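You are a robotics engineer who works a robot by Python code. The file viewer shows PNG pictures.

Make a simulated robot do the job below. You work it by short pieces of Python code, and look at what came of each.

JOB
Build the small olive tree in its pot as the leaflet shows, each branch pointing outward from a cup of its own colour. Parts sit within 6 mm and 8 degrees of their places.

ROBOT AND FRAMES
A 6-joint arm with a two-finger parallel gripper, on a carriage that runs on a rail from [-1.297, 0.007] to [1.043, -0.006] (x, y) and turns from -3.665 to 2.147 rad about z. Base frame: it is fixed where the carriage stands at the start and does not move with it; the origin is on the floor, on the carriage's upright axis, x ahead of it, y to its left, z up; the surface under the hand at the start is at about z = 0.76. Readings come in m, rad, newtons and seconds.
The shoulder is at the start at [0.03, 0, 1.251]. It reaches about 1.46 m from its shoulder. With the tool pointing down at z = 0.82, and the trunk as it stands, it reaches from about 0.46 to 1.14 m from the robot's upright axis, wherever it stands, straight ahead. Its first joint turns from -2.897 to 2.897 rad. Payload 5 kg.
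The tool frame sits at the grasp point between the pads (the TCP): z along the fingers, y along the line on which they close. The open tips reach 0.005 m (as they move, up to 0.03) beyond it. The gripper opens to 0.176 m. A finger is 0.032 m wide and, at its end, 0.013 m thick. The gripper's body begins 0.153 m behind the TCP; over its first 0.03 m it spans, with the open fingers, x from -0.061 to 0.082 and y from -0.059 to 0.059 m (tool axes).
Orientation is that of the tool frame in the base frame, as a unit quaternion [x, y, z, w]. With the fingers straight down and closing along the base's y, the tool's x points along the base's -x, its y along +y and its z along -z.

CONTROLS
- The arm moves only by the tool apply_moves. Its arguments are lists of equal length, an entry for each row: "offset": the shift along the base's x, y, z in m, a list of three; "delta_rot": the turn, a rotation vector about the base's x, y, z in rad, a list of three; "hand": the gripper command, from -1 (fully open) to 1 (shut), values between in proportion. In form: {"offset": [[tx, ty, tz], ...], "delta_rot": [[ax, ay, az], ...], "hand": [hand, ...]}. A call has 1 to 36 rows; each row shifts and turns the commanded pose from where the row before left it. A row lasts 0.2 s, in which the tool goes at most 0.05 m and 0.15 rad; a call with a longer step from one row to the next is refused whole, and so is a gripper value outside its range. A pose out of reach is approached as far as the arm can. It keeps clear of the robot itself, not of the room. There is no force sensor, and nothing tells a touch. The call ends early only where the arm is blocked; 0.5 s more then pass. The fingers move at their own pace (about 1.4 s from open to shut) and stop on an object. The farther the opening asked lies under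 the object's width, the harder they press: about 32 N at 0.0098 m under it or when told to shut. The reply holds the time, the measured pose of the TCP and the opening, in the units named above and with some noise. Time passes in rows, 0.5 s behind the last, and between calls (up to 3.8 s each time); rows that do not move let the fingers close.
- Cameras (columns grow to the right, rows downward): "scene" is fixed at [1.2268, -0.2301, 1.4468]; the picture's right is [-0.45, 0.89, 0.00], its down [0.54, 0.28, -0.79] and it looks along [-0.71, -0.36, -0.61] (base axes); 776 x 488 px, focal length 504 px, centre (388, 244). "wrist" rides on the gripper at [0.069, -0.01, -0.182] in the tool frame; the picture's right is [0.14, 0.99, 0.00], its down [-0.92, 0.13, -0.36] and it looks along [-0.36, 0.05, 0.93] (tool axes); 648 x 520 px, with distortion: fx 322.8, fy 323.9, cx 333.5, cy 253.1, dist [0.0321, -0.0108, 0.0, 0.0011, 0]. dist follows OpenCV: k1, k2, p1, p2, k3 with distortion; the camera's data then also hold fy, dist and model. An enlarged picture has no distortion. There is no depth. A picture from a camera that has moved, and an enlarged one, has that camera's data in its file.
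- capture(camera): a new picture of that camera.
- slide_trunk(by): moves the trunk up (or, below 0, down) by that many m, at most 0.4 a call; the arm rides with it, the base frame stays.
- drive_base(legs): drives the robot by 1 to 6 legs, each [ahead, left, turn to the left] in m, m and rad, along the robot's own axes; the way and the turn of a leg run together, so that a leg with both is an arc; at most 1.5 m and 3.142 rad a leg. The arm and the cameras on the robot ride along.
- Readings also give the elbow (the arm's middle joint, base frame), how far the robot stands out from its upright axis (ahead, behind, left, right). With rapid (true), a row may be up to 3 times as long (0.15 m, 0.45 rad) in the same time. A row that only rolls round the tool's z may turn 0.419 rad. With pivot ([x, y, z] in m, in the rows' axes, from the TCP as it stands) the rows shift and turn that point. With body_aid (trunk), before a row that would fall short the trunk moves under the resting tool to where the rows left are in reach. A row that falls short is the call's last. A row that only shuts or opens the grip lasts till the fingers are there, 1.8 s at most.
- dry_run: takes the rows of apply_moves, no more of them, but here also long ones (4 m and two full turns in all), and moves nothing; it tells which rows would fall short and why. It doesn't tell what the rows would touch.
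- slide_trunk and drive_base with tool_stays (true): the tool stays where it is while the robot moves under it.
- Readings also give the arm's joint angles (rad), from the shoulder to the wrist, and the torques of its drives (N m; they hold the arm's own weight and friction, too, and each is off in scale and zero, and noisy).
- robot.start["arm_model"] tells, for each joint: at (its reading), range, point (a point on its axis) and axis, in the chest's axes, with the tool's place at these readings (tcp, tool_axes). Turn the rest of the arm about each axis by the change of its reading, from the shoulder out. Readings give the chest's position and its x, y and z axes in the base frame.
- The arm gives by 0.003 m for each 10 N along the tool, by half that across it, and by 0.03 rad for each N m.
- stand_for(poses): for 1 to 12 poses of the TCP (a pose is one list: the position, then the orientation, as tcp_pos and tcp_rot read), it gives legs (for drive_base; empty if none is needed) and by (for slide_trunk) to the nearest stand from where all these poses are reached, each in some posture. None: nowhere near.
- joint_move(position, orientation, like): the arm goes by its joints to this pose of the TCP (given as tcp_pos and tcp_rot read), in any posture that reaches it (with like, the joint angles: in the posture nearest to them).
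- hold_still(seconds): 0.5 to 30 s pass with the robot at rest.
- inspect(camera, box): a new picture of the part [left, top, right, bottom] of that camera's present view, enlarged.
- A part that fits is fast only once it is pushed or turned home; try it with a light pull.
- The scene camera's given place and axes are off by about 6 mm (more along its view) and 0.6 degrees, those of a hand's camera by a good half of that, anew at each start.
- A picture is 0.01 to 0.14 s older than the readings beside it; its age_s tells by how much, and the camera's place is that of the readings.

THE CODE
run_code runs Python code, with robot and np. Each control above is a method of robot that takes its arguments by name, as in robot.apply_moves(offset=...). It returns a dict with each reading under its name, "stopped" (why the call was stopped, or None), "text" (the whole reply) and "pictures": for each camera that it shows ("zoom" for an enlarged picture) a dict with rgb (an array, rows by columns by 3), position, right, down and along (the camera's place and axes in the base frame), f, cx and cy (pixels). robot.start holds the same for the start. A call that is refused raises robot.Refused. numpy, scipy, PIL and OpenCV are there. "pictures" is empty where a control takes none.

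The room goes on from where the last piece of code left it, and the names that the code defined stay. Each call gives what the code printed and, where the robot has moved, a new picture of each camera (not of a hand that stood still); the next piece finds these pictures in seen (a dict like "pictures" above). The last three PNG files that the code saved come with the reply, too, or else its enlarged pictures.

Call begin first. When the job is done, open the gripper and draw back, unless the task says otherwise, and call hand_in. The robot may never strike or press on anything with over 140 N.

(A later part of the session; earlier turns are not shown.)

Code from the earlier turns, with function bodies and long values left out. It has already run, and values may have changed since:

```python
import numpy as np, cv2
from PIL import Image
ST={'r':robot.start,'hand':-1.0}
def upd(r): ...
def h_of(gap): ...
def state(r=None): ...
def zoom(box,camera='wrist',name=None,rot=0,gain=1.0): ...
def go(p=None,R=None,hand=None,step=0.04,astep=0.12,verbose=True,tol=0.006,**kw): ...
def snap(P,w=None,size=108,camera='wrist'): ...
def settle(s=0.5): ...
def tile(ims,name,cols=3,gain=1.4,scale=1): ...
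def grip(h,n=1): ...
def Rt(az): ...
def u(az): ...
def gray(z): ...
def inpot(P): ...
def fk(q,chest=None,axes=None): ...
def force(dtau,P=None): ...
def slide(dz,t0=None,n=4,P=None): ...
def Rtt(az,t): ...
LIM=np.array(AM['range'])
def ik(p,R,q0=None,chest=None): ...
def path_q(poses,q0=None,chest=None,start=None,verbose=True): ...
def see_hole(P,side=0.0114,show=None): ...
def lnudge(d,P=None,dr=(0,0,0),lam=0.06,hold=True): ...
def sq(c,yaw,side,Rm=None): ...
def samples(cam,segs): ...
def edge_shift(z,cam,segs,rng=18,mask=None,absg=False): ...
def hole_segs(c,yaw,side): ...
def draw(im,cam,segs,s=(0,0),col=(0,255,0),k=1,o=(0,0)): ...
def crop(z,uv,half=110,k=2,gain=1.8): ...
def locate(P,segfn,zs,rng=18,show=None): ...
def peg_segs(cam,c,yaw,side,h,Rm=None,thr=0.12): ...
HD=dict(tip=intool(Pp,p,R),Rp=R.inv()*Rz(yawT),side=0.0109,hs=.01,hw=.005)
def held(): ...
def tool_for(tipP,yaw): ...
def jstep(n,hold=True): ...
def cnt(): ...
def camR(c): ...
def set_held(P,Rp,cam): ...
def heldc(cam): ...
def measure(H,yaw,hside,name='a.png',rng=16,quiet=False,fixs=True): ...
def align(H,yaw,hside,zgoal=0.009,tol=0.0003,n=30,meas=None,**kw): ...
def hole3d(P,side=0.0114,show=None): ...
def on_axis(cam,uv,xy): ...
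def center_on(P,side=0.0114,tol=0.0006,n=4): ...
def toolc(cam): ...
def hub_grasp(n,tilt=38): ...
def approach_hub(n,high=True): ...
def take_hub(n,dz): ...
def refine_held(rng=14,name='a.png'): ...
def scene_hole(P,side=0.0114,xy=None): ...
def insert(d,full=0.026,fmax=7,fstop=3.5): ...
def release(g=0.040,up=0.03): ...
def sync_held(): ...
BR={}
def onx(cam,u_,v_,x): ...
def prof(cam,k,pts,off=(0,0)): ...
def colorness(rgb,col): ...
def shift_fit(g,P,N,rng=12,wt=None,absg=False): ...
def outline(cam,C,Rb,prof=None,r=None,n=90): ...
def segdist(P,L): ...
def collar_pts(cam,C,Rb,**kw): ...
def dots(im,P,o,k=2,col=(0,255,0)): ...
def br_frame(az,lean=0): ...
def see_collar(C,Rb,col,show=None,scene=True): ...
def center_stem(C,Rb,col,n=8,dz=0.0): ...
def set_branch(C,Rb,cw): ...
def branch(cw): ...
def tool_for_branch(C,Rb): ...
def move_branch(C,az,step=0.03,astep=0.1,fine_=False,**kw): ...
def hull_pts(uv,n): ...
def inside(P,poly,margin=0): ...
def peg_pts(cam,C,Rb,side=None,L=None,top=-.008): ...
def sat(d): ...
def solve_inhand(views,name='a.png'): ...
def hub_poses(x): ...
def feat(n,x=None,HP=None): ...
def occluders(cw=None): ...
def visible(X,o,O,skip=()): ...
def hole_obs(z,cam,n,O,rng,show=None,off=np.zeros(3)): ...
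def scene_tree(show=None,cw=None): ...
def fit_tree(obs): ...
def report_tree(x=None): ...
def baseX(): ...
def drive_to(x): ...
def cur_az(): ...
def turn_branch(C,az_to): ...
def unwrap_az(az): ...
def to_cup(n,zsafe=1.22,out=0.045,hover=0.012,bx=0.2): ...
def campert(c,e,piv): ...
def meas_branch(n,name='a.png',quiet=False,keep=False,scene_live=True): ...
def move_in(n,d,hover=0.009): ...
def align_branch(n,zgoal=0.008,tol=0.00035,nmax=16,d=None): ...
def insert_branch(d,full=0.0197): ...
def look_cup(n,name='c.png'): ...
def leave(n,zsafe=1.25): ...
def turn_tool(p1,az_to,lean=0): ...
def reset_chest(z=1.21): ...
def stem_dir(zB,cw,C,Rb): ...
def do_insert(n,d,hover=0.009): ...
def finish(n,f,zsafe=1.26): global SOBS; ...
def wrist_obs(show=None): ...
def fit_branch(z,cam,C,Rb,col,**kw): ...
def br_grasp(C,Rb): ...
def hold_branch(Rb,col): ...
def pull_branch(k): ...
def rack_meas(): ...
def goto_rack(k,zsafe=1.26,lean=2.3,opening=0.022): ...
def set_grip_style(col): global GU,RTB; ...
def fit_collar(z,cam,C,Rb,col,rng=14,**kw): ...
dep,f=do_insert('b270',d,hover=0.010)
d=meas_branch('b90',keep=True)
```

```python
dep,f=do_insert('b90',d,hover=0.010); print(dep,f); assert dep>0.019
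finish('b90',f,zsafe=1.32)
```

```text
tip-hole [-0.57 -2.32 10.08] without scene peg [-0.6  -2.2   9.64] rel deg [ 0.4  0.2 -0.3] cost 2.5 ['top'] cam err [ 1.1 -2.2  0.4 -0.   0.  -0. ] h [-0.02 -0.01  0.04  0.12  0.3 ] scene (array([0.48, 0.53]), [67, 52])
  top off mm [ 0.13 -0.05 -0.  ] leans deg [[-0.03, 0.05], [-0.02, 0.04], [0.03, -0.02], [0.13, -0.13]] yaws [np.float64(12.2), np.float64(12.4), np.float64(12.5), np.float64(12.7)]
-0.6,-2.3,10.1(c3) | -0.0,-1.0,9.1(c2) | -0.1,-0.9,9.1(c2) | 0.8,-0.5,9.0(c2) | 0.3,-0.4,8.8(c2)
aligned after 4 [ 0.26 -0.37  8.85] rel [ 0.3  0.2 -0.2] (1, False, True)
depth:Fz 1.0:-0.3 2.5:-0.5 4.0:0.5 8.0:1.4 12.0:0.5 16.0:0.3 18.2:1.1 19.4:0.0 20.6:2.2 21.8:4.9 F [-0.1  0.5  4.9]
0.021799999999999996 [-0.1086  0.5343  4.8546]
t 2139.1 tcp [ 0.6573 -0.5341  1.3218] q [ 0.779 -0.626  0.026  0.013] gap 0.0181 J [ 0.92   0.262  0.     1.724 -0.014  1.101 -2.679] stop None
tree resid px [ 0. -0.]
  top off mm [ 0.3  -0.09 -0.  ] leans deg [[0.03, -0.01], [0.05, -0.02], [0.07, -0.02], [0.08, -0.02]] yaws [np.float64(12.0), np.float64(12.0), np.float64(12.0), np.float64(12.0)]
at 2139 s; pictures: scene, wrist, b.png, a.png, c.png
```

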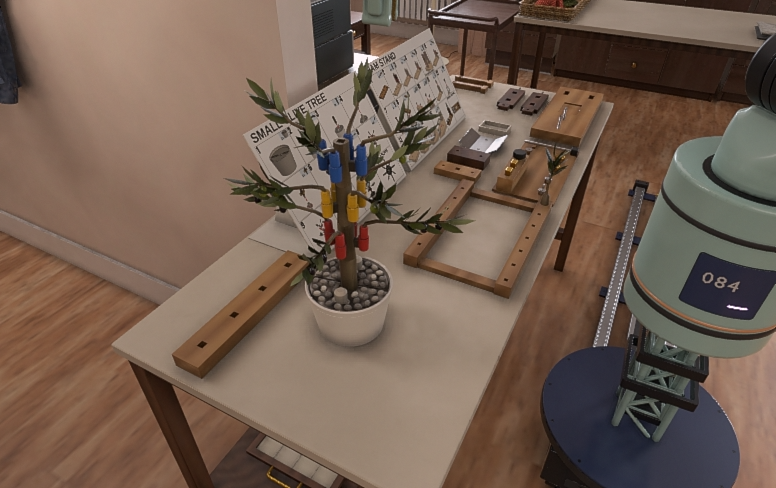

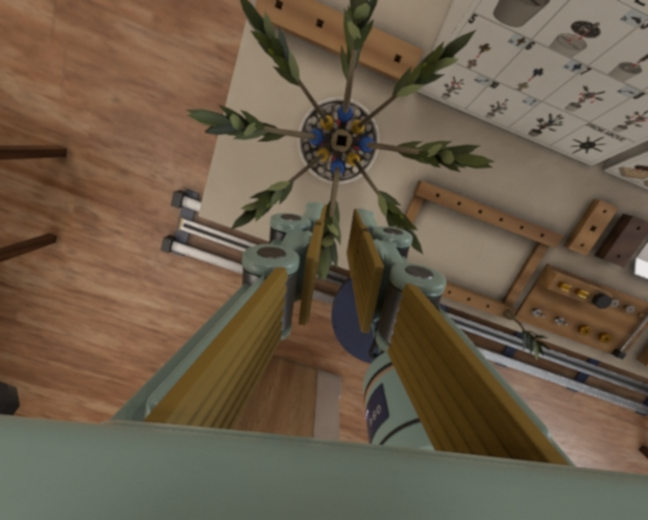

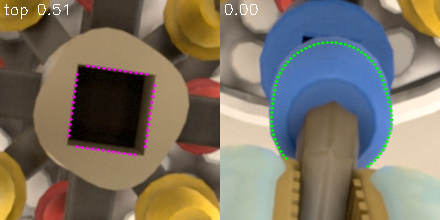

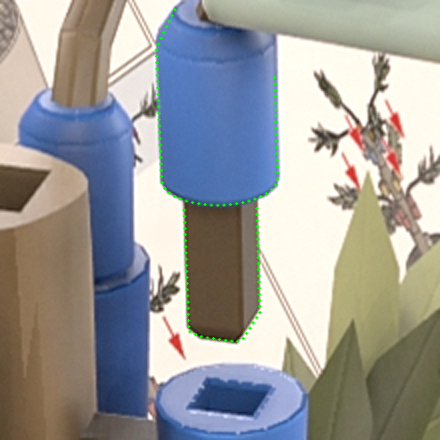

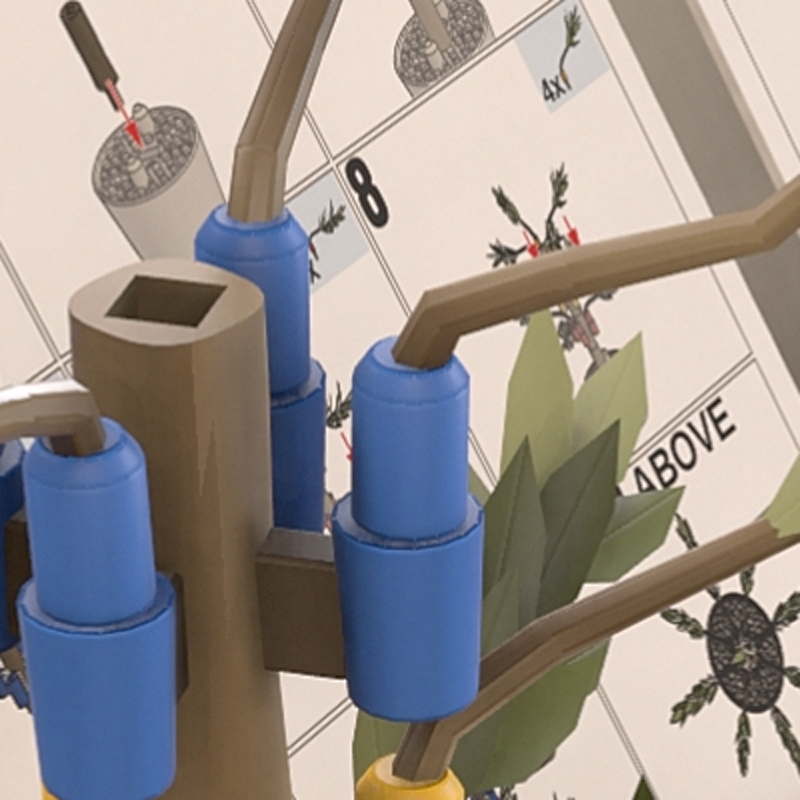

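```python
import inspect as _i
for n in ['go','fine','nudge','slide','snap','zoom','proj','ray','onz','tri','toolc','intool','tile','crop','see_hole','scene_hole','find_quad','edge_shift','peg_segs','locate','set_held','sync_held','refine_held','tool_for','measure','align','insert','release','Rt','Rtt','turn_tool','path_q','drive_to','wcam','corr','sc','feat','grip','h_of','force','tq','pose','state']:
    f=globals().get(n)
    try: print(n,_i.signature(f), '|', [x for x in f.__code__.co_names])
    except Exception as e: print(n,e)
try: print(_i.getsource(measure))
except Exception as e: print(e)
print(HD.keys(), BR['top'], feat('top'))
z=snap(np.array([0.145,-0.366,0.87]),camera='scene',size=0.2) if False else None
```

```text
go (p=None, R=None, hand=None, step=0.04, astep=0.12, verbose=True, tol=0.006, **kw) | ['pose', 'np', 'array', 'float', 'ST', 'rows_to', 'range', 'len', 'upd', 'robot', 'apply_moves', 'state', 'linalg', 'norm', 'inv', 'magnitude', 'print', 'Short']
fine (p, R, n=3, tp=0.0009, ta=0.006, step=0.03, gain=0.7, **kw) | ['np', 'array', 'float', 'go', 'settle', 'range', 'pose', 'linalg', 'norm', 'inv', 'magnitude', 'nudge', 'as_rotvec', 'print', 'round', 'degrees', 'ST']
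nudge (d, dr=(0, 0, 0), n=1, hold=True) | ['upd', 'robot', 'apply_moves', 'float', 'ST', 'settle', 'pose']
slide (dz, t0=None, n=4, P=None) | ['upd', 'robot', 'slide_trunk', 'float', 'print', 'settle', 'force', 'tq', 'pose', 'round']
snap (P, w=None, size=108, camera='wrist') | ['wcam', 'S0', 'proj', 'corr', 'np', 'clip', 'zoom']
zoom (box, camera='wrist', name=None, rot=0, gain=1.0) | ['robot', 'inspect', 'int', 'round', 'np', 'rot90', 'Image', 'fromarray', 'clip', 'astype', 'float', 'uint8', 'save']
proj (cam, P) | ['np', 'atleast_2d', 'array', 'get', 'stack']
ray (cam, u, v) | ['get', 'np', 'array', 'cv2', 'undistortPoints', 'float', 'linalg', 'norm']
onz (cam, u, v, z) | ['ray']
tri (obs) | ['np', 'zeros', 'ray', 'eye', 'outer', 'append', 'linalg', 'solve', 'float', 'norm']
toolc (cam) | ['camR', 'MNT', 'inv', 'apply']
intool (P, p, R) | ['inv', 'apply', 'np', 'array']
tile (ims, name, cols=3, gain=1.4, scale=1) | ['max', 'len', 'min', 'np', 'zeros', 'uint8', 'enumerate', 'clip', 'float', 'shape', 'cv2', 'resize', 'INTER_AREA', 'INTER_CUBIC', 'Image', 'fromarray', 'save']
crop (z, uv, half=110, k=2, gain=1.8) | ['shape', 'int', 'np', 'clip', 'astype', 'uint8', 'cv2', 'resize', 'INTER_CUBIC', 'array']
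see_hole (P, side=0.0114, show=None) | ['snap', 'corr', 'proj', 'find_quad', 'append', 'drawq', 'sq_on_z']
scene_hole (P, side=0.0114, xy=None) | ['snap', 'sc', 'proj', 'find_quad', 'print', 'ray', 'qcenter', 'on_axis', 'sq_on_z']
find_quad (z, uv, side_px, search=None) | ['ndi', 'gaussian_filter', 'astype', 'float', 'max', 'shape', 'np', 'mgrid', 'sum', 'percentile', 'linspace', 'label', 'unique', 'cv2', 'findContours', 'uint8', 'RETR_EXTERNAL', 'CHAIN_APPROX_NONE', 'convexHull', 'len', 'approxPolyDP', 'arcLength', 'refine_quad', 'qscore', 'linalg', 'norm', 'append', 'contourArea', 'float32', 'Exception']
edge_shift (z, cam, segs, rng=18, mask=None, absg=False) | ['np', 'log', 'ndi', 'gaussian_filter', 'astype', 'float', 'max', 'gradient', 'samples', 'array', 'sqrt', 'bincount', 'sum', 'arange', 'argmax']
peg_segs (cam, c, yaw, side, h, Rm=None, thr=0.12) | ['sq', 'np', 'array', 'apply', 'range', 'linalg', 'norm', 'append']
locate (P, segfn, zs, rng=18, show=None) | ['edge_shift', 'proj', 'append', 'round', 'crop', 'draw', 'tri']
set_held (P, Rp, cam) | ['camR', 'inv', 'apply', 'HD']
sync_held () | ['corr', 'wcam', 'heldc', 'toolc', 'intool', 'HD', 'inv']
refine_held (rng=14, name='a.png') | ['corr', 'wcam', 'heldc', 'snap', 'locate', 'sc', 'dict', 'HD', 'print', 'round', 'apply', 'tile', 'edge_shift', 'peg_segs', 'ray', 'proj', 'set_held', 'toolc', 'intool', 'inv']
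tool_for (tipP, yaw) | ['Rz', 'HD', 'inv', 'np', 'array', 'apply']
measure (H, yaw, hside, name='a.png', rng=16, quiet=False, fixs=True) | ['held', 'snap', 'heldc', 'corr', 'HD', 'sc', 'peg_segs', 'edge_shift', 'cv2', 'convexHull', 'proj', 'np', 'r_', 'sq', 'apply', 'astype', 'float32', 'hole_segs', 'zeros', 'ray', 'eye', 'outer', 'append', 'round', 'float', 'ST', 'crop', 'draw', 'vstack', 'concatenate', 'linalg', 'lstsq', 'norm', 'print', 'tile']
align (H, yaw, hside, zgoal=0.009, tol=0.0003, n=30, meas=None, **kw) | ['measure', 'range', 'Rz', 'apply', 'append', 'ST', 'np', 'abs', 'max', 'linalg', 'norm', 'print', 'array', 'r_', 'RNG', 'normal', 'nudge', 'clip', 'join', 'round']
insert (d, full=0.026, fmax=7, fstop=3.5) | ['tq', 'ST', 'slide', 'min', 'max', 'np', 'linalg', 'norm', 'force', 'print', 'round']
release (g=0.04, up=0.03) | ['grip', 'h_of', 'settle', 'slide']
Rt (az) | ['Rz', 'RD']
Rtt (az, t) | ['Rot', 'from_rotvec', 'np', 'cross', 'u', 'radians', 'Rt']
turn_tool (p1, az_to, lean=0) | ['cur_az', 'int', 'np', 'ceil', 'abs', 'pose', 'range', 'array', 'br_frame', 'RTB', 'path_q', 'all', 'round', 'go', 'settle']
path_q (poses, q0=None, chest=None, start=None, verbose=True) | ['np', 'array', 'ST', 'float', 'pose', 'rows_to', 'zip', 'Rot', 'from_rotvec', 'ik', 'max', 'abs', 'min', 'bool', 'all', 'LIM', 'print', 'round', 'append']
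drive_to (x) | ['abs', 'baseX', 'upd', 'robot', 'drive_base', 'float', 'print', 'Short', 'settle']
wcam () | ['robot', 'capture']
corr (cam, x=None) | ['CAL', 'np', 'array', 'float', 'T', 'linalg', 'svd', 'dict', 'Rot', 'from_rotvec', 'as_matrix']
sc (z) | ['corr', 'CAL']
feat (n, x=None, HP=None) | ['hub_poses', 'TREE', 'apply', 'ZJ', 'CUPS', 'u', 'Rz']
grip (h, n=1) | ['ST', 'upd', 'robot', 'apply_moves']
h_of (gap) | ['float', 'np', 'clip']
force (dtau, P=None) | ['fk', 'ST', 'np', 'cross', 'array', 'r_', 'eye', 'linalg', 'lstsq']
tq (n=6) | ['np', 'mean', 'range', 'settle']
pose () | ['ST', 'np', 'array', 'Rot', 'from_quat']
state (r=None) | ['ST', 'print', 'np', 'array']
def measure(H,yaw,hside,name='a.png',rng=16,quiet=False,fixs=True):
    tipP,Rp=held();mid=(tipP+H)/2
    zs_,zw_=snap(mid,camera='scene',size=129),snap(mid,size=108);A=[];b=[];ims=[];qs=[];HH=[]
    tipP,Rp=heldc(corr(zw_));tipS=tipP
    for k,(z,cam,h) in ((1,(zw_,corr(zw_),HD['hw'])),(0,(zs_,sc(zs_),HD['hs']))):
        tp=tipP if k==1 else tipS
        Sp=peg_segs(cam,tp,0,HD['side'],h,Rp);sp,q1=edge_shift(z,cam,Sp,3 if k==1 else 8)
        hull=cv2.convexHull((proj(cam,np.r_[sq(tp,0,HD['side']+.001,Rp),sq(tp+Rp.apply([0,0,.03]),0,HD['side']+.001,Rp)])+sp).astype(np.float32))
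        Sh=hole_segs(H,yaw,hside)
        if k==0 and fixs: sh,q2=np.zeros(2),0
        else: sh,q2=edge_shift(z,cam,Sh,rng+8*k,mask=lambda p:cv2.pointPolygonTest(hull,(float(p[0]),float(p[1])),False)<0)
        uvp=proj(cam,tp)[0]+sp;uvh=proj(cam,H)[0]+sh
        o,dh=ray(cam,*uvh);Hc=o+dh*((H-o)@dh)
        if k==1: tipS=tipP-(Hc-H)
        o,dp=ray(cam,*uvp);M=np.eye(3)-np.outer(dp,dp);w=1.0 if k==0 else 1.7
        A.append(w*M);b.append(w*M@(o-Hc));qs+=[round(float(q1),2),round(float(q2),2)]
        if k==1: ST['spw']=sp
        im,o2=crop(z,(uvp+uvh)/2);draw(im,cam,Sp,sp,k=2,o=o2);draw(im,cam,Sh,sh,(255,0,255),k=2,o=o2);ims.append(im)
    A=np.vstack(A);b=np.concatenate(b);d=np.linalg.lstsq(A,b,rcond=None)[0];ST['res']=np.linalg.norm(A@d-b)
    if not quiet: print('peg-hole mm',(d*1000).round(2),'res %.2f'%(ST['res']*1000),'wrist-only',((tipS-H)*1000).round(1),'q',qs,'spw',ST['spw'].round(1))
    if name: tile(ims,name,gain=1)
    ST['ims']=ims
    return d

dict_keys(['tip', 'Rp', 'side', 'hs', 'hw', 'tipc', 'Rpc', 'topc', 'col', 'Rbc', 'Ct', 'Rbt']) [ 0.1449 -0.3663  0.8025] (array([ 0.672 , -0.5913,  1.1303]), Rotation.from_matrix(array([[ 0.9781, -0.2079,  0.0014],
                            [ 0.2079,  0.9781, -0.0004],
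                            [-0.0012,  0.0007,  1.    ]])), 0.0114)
at 2139 s; pictures: none, as the robot has not moved
```

```python
z1=zoom([490,90,620,195],name='a.png',rot=2,gain=1.7)
z2=snap(np.array([0.145,-0.366,0.87]),camera='scene',size=150)
tile([z2['rgb']],'b.png',gain=1.4)
z3=zoom([420,0,600,145],name='c.png',rot=2,gain=1.7)
print(baseX(),ST['r']['joint angles'],{k:v for k,v in ST['r'].items() if k not in('pictures','text')})
```

```text
0.2039 [0.92, 0.262, 0.0, 1.724, -0.014, 1.101, -2.679] {'stopped': None, 'clock': 2139.1, 'tcp_pos': [0.6573, -0.5341, 1.3218], 'tcp_rot': [0.779, -0.626, 0.026, 0.013], 'finger_gap': 0.0181, 'joint angles': [0.92, 0.262, 0.0, 1.724, -0.014, 1.101, -2.679], 'joint torques': [3.39, -35.45, 0.01, -22.26, -0.43, -0.48, -0.11], 'elbow': [0.3672, -0.1662, 1.8007], 'trunk travel left (down, up)': [-0.153, 0.197], 'robot x, y, heading': [0.2039, -0.0029, 0.019], 'stands out': [1.068, 1.738, 0.307, 0.619], 'chest position': [0.2073, -0.0016, 1.1863], 'chest axes': [[0.9998, 0.0216, 0.0], [-0.0216, 0.9998, 0.0], [0.0, 0.0, 1.0]]}
at 2139 s; pictures: a.png, b.png, c.png
```

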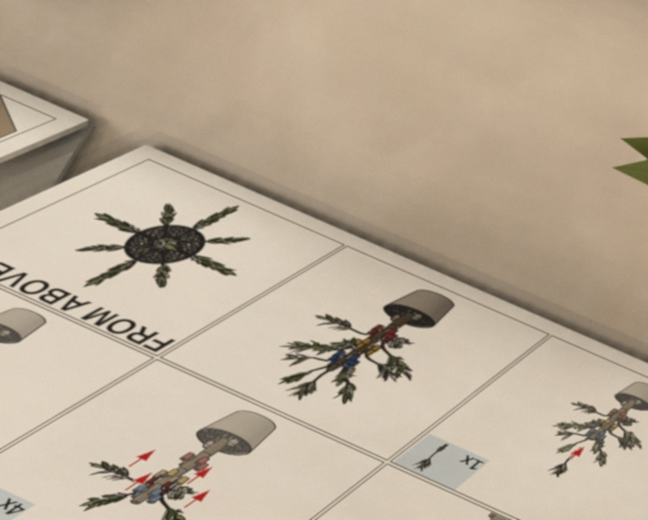

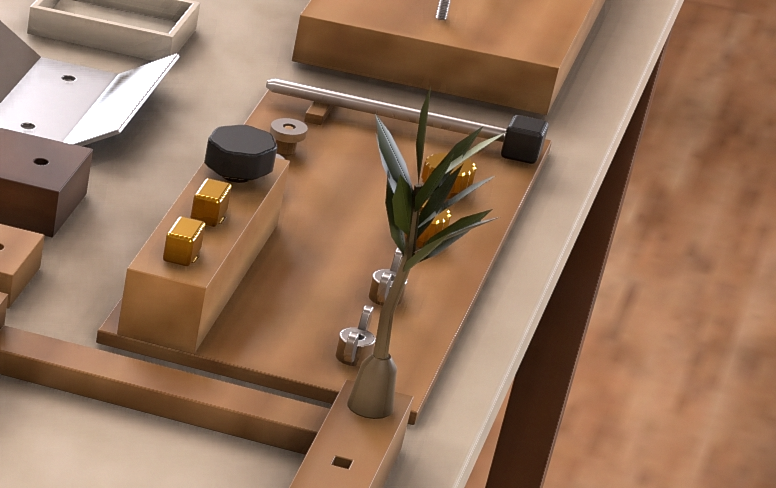

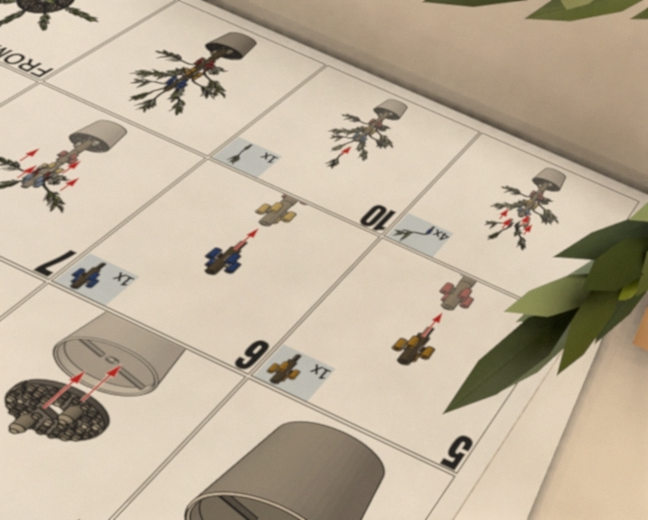

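```python
reset_chest()
turn_tool([baseX()+0.57,-0.50,1.32],270); drive_to(-0.30)
L=[(np.array([0.27,-0.56,1.10]),Rtt(90,20)),(np.array([0.27,-0.64,0.95]),Rtt(90,40))]
o=path_q(L); assert all(x[3] and x[1]>0.1 for x in o)
grip(h_of(0.06))
for p,R in L: go(p,R,step=0.03)
settle()
```

```text
q [ 0.71  0.53  0.    1.91 -0.55  0.53  1.33] min|J6| 0.53 maxstep 0.14 ok
q [ 0.69  0.79  0.    2.01 -1.8   0.55  2.61] min|J6| 0.43 maxstep 0.25 ok
t 2155.8 tcp [ 0.2696 -0.5609  1.1026] q [ 0.696  0.697 -0.119  0.123] gap 0.0601 J [ 0.714  0.532  0.     1.911 -0.531  0.532  1.314] stop None
t 2157.5 tcp [ 0.2713 -0.6412  0.9489] q [ 0.665  0.664 -0.242  0.242] gap 0.0601 J [ 0.688  0.794  0.     2.009 -1.808  0.546  2.618] stop None
at 2158 s; pictures: scene, wrist
```

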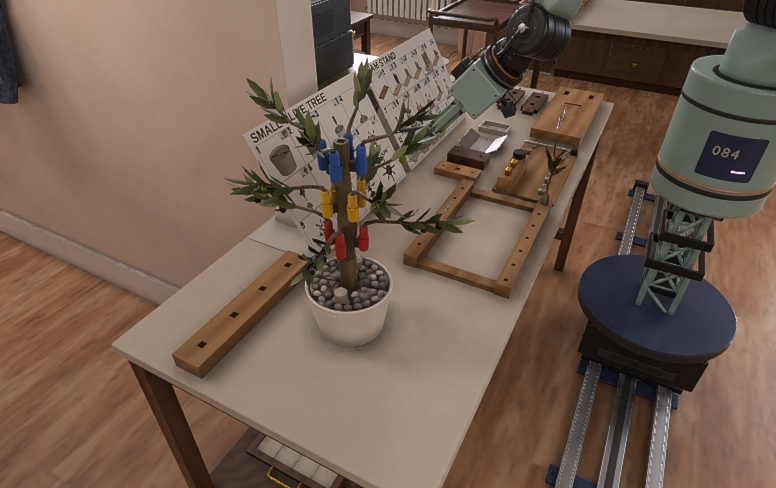

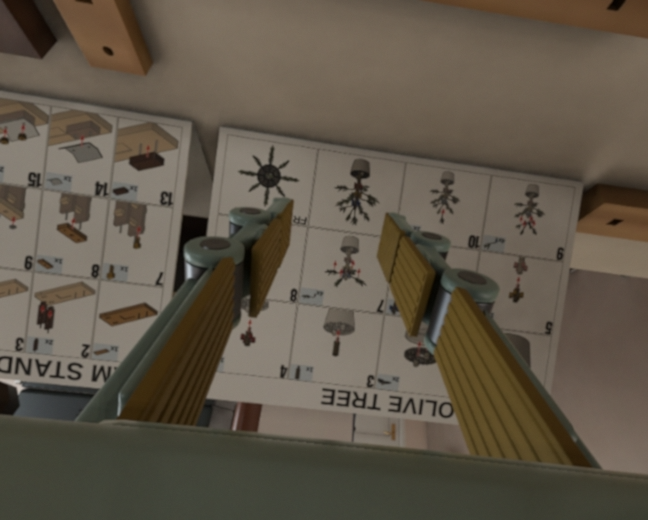

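```python
def big(box,name,k=2):
    z=zoom(box);im=np.clip(np.rot90(z['rgb'],2).astype(float)*2.0,0,255).astype(np.uint8)
    Image.fromarray(cv2.resize(im,None,fx=k,fy=k,interpolation=cv2.INTER_CUBIC)).save(name)
big([215,132,323,219],'a.png');big([304,148,412,235],'b.png');big([394,160,502,247],'c.png')
```

```text
at 2158 s; pictures: a.png, b.png, c.png
```

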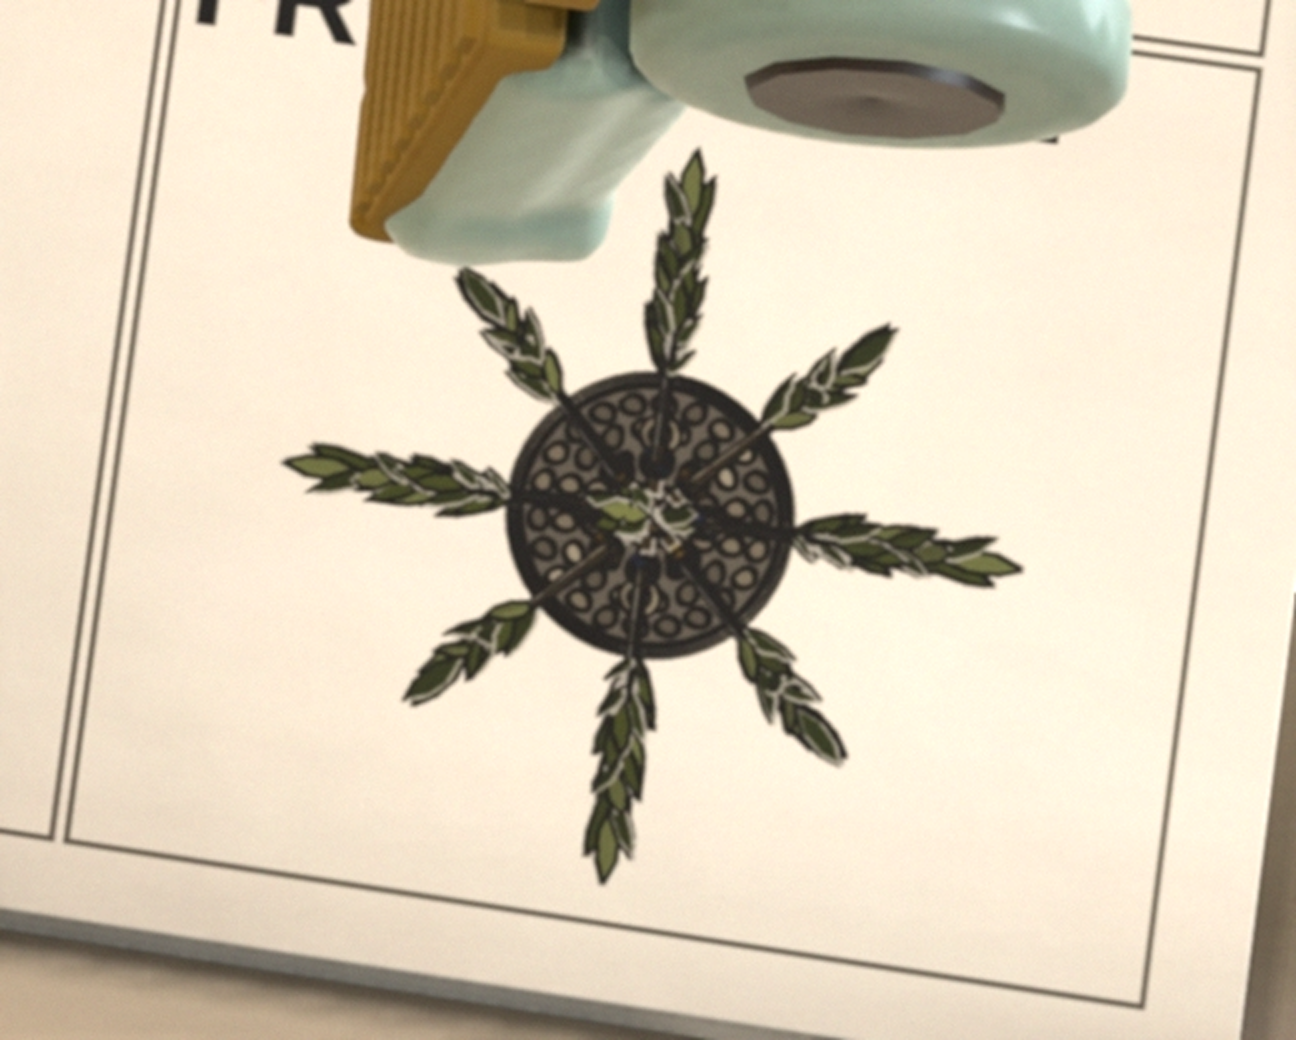

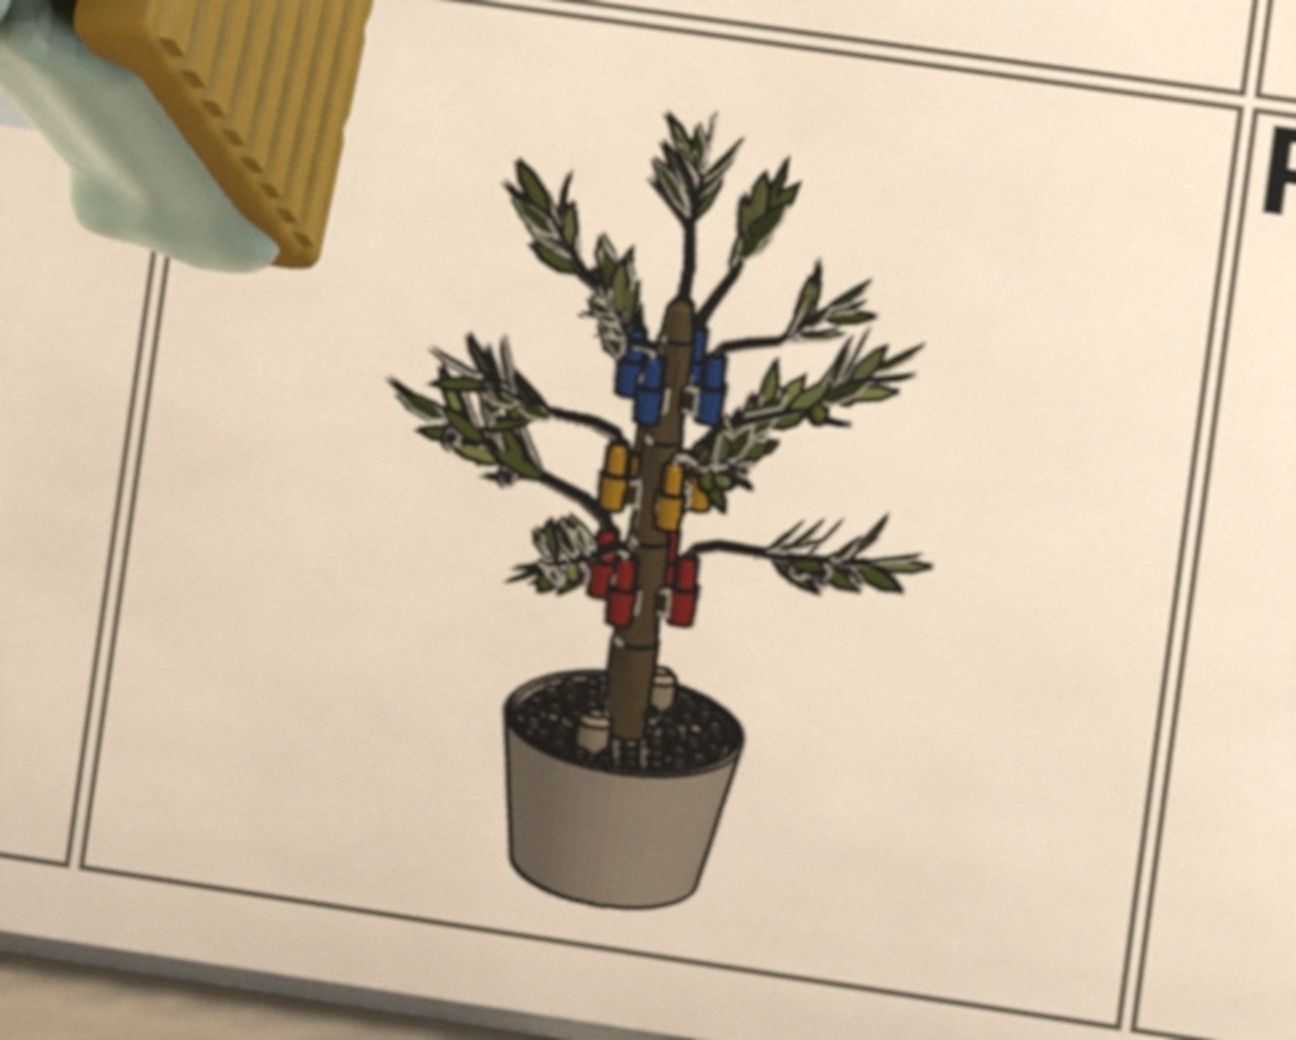

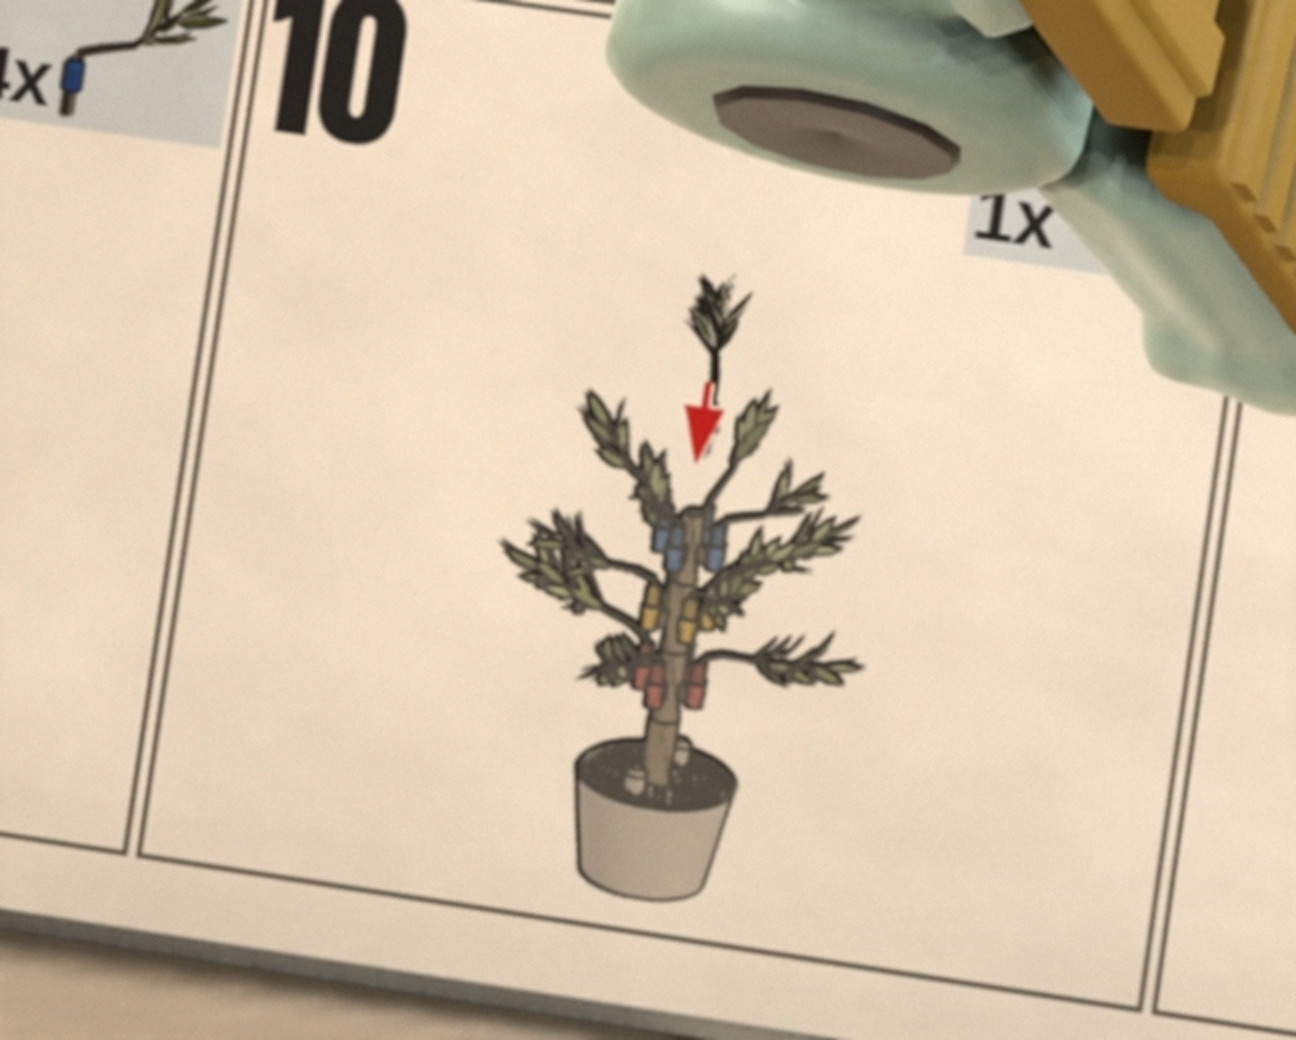

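```python
go([0.27,-0.56,1.12],Rtt(90,20),step=0.03,verbose=False)
drive_to(-0.50)
S0p=np.array([0.1449,-0.3663,0.791])
L=[(np.array([0.145,-0.366-0.066,1.03]),Rt(90))]
o=path_q(L); assert all(x[3] and x[1]>0.1 for x in o)
go(np.array([0.145,-0.366-0.066,1.12]),Rt(90),step=0.03,verbose=False)
go(*L[0],step=0.03);settle()
zT=snap(S0p+[0,0,.1],size=130);tile([np.rot90(zT['rgb'],2)],'a.png',gain=1.8)
for bx in(-0.55,-0.45,-0.35,-0.2):
  for t in(40,50):
    ch=None
    print(bx,t,end=' ')
    dx=baseX()-bx
    path_q([(S0p+[dx,0,.045],Rtt(135,t))])
```

```text
q [0.63 0.64 0.   1.82 0.   0.68 0.96] min|J6| 0.58 maxstep 0.09 ok
t 2164.6 tcp [ 0.1458 -0.432   1.0324] q [ 0.707  0.707  0.004 -0.003] gap 0.0601 J [0.637 0.644 0.    1.813 0.014 0.688 0.942] stop None
-0.55 40 q [ 0.42  0.92  0.    2.29 -2.79  0.77  3.18] min|J6| 0.18 maxstep 0.76 BAD
-0.55 50 q [ 0.39  1.    0.    2.35 -2.78  1.07  3.24] min|J6| 0.18 maxstep 0.67 BAD
-0.45 40 q [ 0.51  0.94  0.    2.48 -2.91  0.97  3.24] min|J6| 0.14 maxstep 0.83 BAD
-0.45 50 q [ 0.48  1.05  0.    2.53 -2.88  1.29  3.28] min|J6| 0.17 maxstep 0.89 BAD
-0.35 40 q [ 0.63  1.    0.    2.65 -3.02  1.2   3.23] min|J6| 0.13 maxstep 1.13 BAD
-0.35 50 q [ 0.61  1.14  0.    2.7  -2.99  1.57  3.27] min|J6| 0.16 maxstep 1.06 BAD
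-0.2 40 q [ 0.95  1.19  0.    2.88 -3.24  1.61  3.02] min|J6| 0.10 maxstep 1.01 BAD
-0.2 50 q [ 0.98  1.4   0.    2.92 -3.29  2.04  2.96] min|J6| 0.14 maxstep 1.24 BAD
at 2165 s; pictures: scene, wrist, a.png
```

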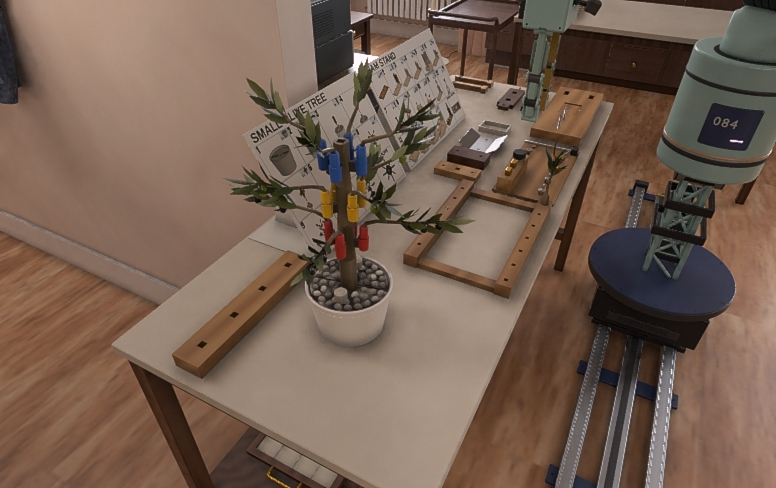

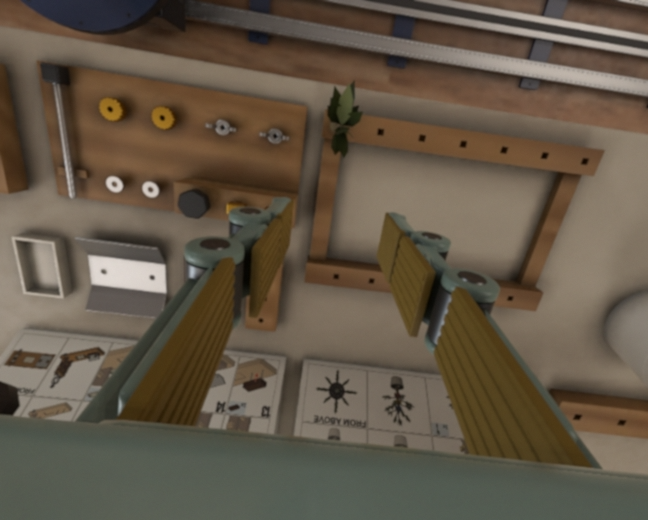

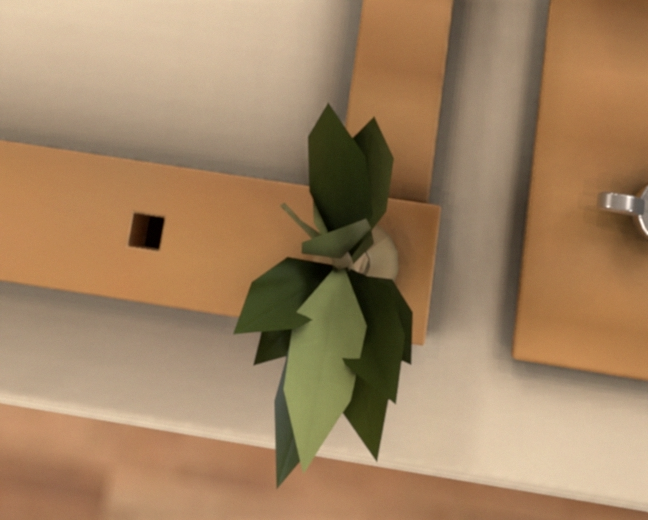

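```python
print(LIM)
Htop=feat('top')[0]
q0=np.array([0.42,0.92,0,2.29,0.35,-0.77,0.04])
for t in(45,50,55):
  for bx in(-0.6,-0.5,-0.4):
    q,e=ik(S0p+[baseX()-bx,0,.045],Rtt(135,t),q0);print('rack',t,bx,q.round(2),'%.0e'%e)
  for bx in(0.0,0.1,0.2):
    q,e=ik(Htop+[baseX()-bx,0,.045],Rtt(147.3,t),q0);print('tree',t,bx,q.round(2),'%.0e'%e)
print(ST['r']['trunk travel left (down, up)'],ST['r']['chest position'])
```

```text
[[-2.8623  2.8623]
 [-1.4661  2.0595]
 [ 0.      0.    ]
 [ 0.0349  2.5656]
 [-2.8623  2.8623]
 [-2.0071  2.0071]
 [-3.002   3.002 ]]
rack 45 -0.6 [ 0.38  0.96  0.    2.23  0.41 -0.83  0.03] 3e-11
rack 45 -0.5 [ 0.45  0.97  0.    2.42  0.3  -1.02  0.1 ] 8e-09
rack 45 -0.4 [ 0.55  1.02  0.    2.6   0.19 -1.25  0.12] 2e-11
tree 45 0.0 [ 0.83  0.47  0.    2.05 -0.85 -0.23  0.67] 2e-15
tree 45 0.1 [ 0.96  0.4   0.    2.19 -0.92 -0.33  0.63] 6e-09
tree 45 0.2 [ 1.11  0.35  0.    2.3  -1.05 -0.42  0.62] 9e-15
rack 50 -0.6 [ 0.36  1.    0.    2.25  0.41 -0.97  0.06] 5e-10
rack 50 -0.5 [ 0.43  1.02  0.    2.44  0.31 -1.17  0.12] 5e-14
rack 50 -0.4 [ 0.54  1.09  0.    2.62  0.21 -1.42  0.14] 5e-10
tree 50 0.0 [ 0.84  0.48  0.    2.11 -0.58 -0.36  0.39] 5e-14
tree 50 0.1 [ 0.97  0.41  0.    2.25 -0.71 -0.45  0.41] 1e-13
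tree 50 0.2 [ 1.13  0.36  0.    2.35 -0.87 -0.54  0.43] 3e-11
rack 55 -0.6 [ 0.35  1.04  0.    2.27  0.42 -1.11  0.08] 2e-08
rack 55 -0.5 [ 0.42  1.07  0.    2.46  0.32 -1.33  0.15] 3e-12
rack 55 -0.4 [ 0.52  1.16  0.    2.63  0.23 -1.59  0.17] 7e-09
tree 55 0.0 [ 0.85  0.49  0.    2.16 -0.45 -0.5   0.25] 8e-10
tree 55 0.1 [ 0.98  0.43  0.    2.29 -0.6  -0.59  0.28] 2e-09
tree 55 0.2 [ 1.15  0.39  0.    2.4  -0.77 -0.68  0.3 ] 3e-14
[-0.176, 0.174] [-0.5018, 0.0027, 1.2084]
at 2165 s; pictures: none, as the robot has not moved
```

```python
go([0.10,-0.36,1.16],Rt(90),step=0.03,verbose=False);drive_to(-0.58)
RG=Rtt(135,50);P1=S0p+0.07*u(135)+[0,0,0.31]
q,e=ik(P1,RG,q0);print(q.round(2),e)
r=upd(robot.joint_move(position=[float(x) for x in P1],orientation=[float(x) for x in RG.as_quat()],like=[float(x) for x in q]));print(r['text'][:300]);settle();state()
grip(h_of(0.04))
zt=RG.apply([0,0,1]);PV=S0p+[0,0,.045]-0.085*zt
path_q([(PV+[0,0,.1],RG),(PV,RG)])
```

```text
[ 0.32  0.48  0.    2.45  0.6  -0.69 -0.16] 2.2069616523465916e-09
clock: 2172.2
tcp_pos: [0.095, -0.3159, 1.0997]
tcp_rot: [0.345, 0.838, -0.163, 0.389]
finger_gap: 0.0601
joint angles: [0.316, 0.478, 0.0, 2.447, 0.607, -0.686, -0.166]
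joint torques: [2.31, -38.01, -0.21, -10.81, -0.5, -2.37, -0.09]
elbow: [-0.2226, -0.0953, 1.7653]
trunk travel left (down, up): [
t 2172.8 tcp [ 0.0949 -0.3157  1.0999] q [ 0.346  0.838 -0.163  0.389] gap 0.0601 J [ 0.314  0.478  0.     2.447  0.609 -0.686 -0.166] stop None
q [ 0.32  0.7   0.    2.46  0.48 -0.9   0.02] min|J6| 0.74 maxstep 0.06 ok
q [ 0.32  0.91  0.    2.44  0.42 -1.06  0.11] min|J6| 0.94 maxstep 0.05 ok
at 2173 s; pictures: scene, wrist
```

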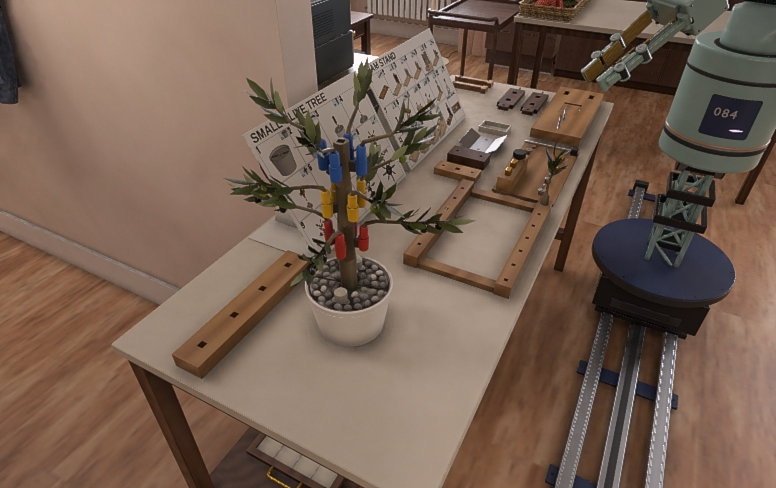

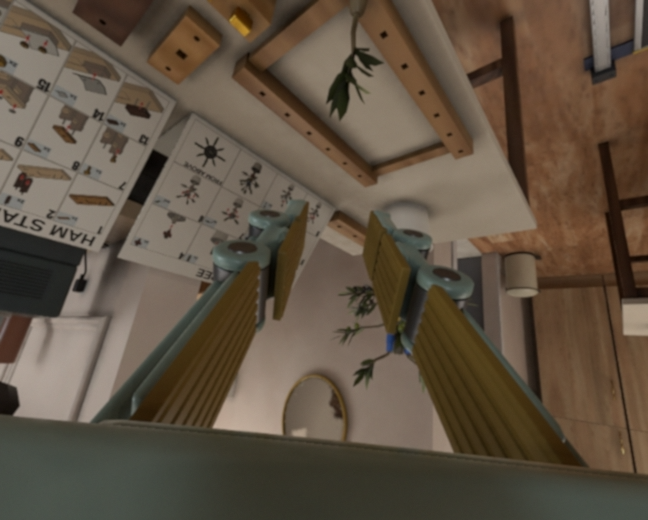

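```python
PV=S0p+[0,0,.045]-0.115*zt
go(PV+[0,0,.12],RG,step=0.025,verbose=False);go(PV,RG,step=0.025);settle()
zA=snap(S0p+[0,0,.055],camera='scene',size=129);zB=snap(S0p+[0,0,.045],size=130)
tile([zA['rgb']],'a.png',gain=1.5,scale=2);tile([zB['rgb']],'b.png',gain=2,scale=2)
```

```text
t 2175.8 tcp [ 0.0826 -0.3044  0.9092] q [ 0.345  0.837 -0.163  0.391] gap 0.0402 J [ 0.297  0.873  0.     2.489  0.442 -1.07   0.119] stop None
at 2176 s; pictures: scene, wrist, a.png, b.png
```

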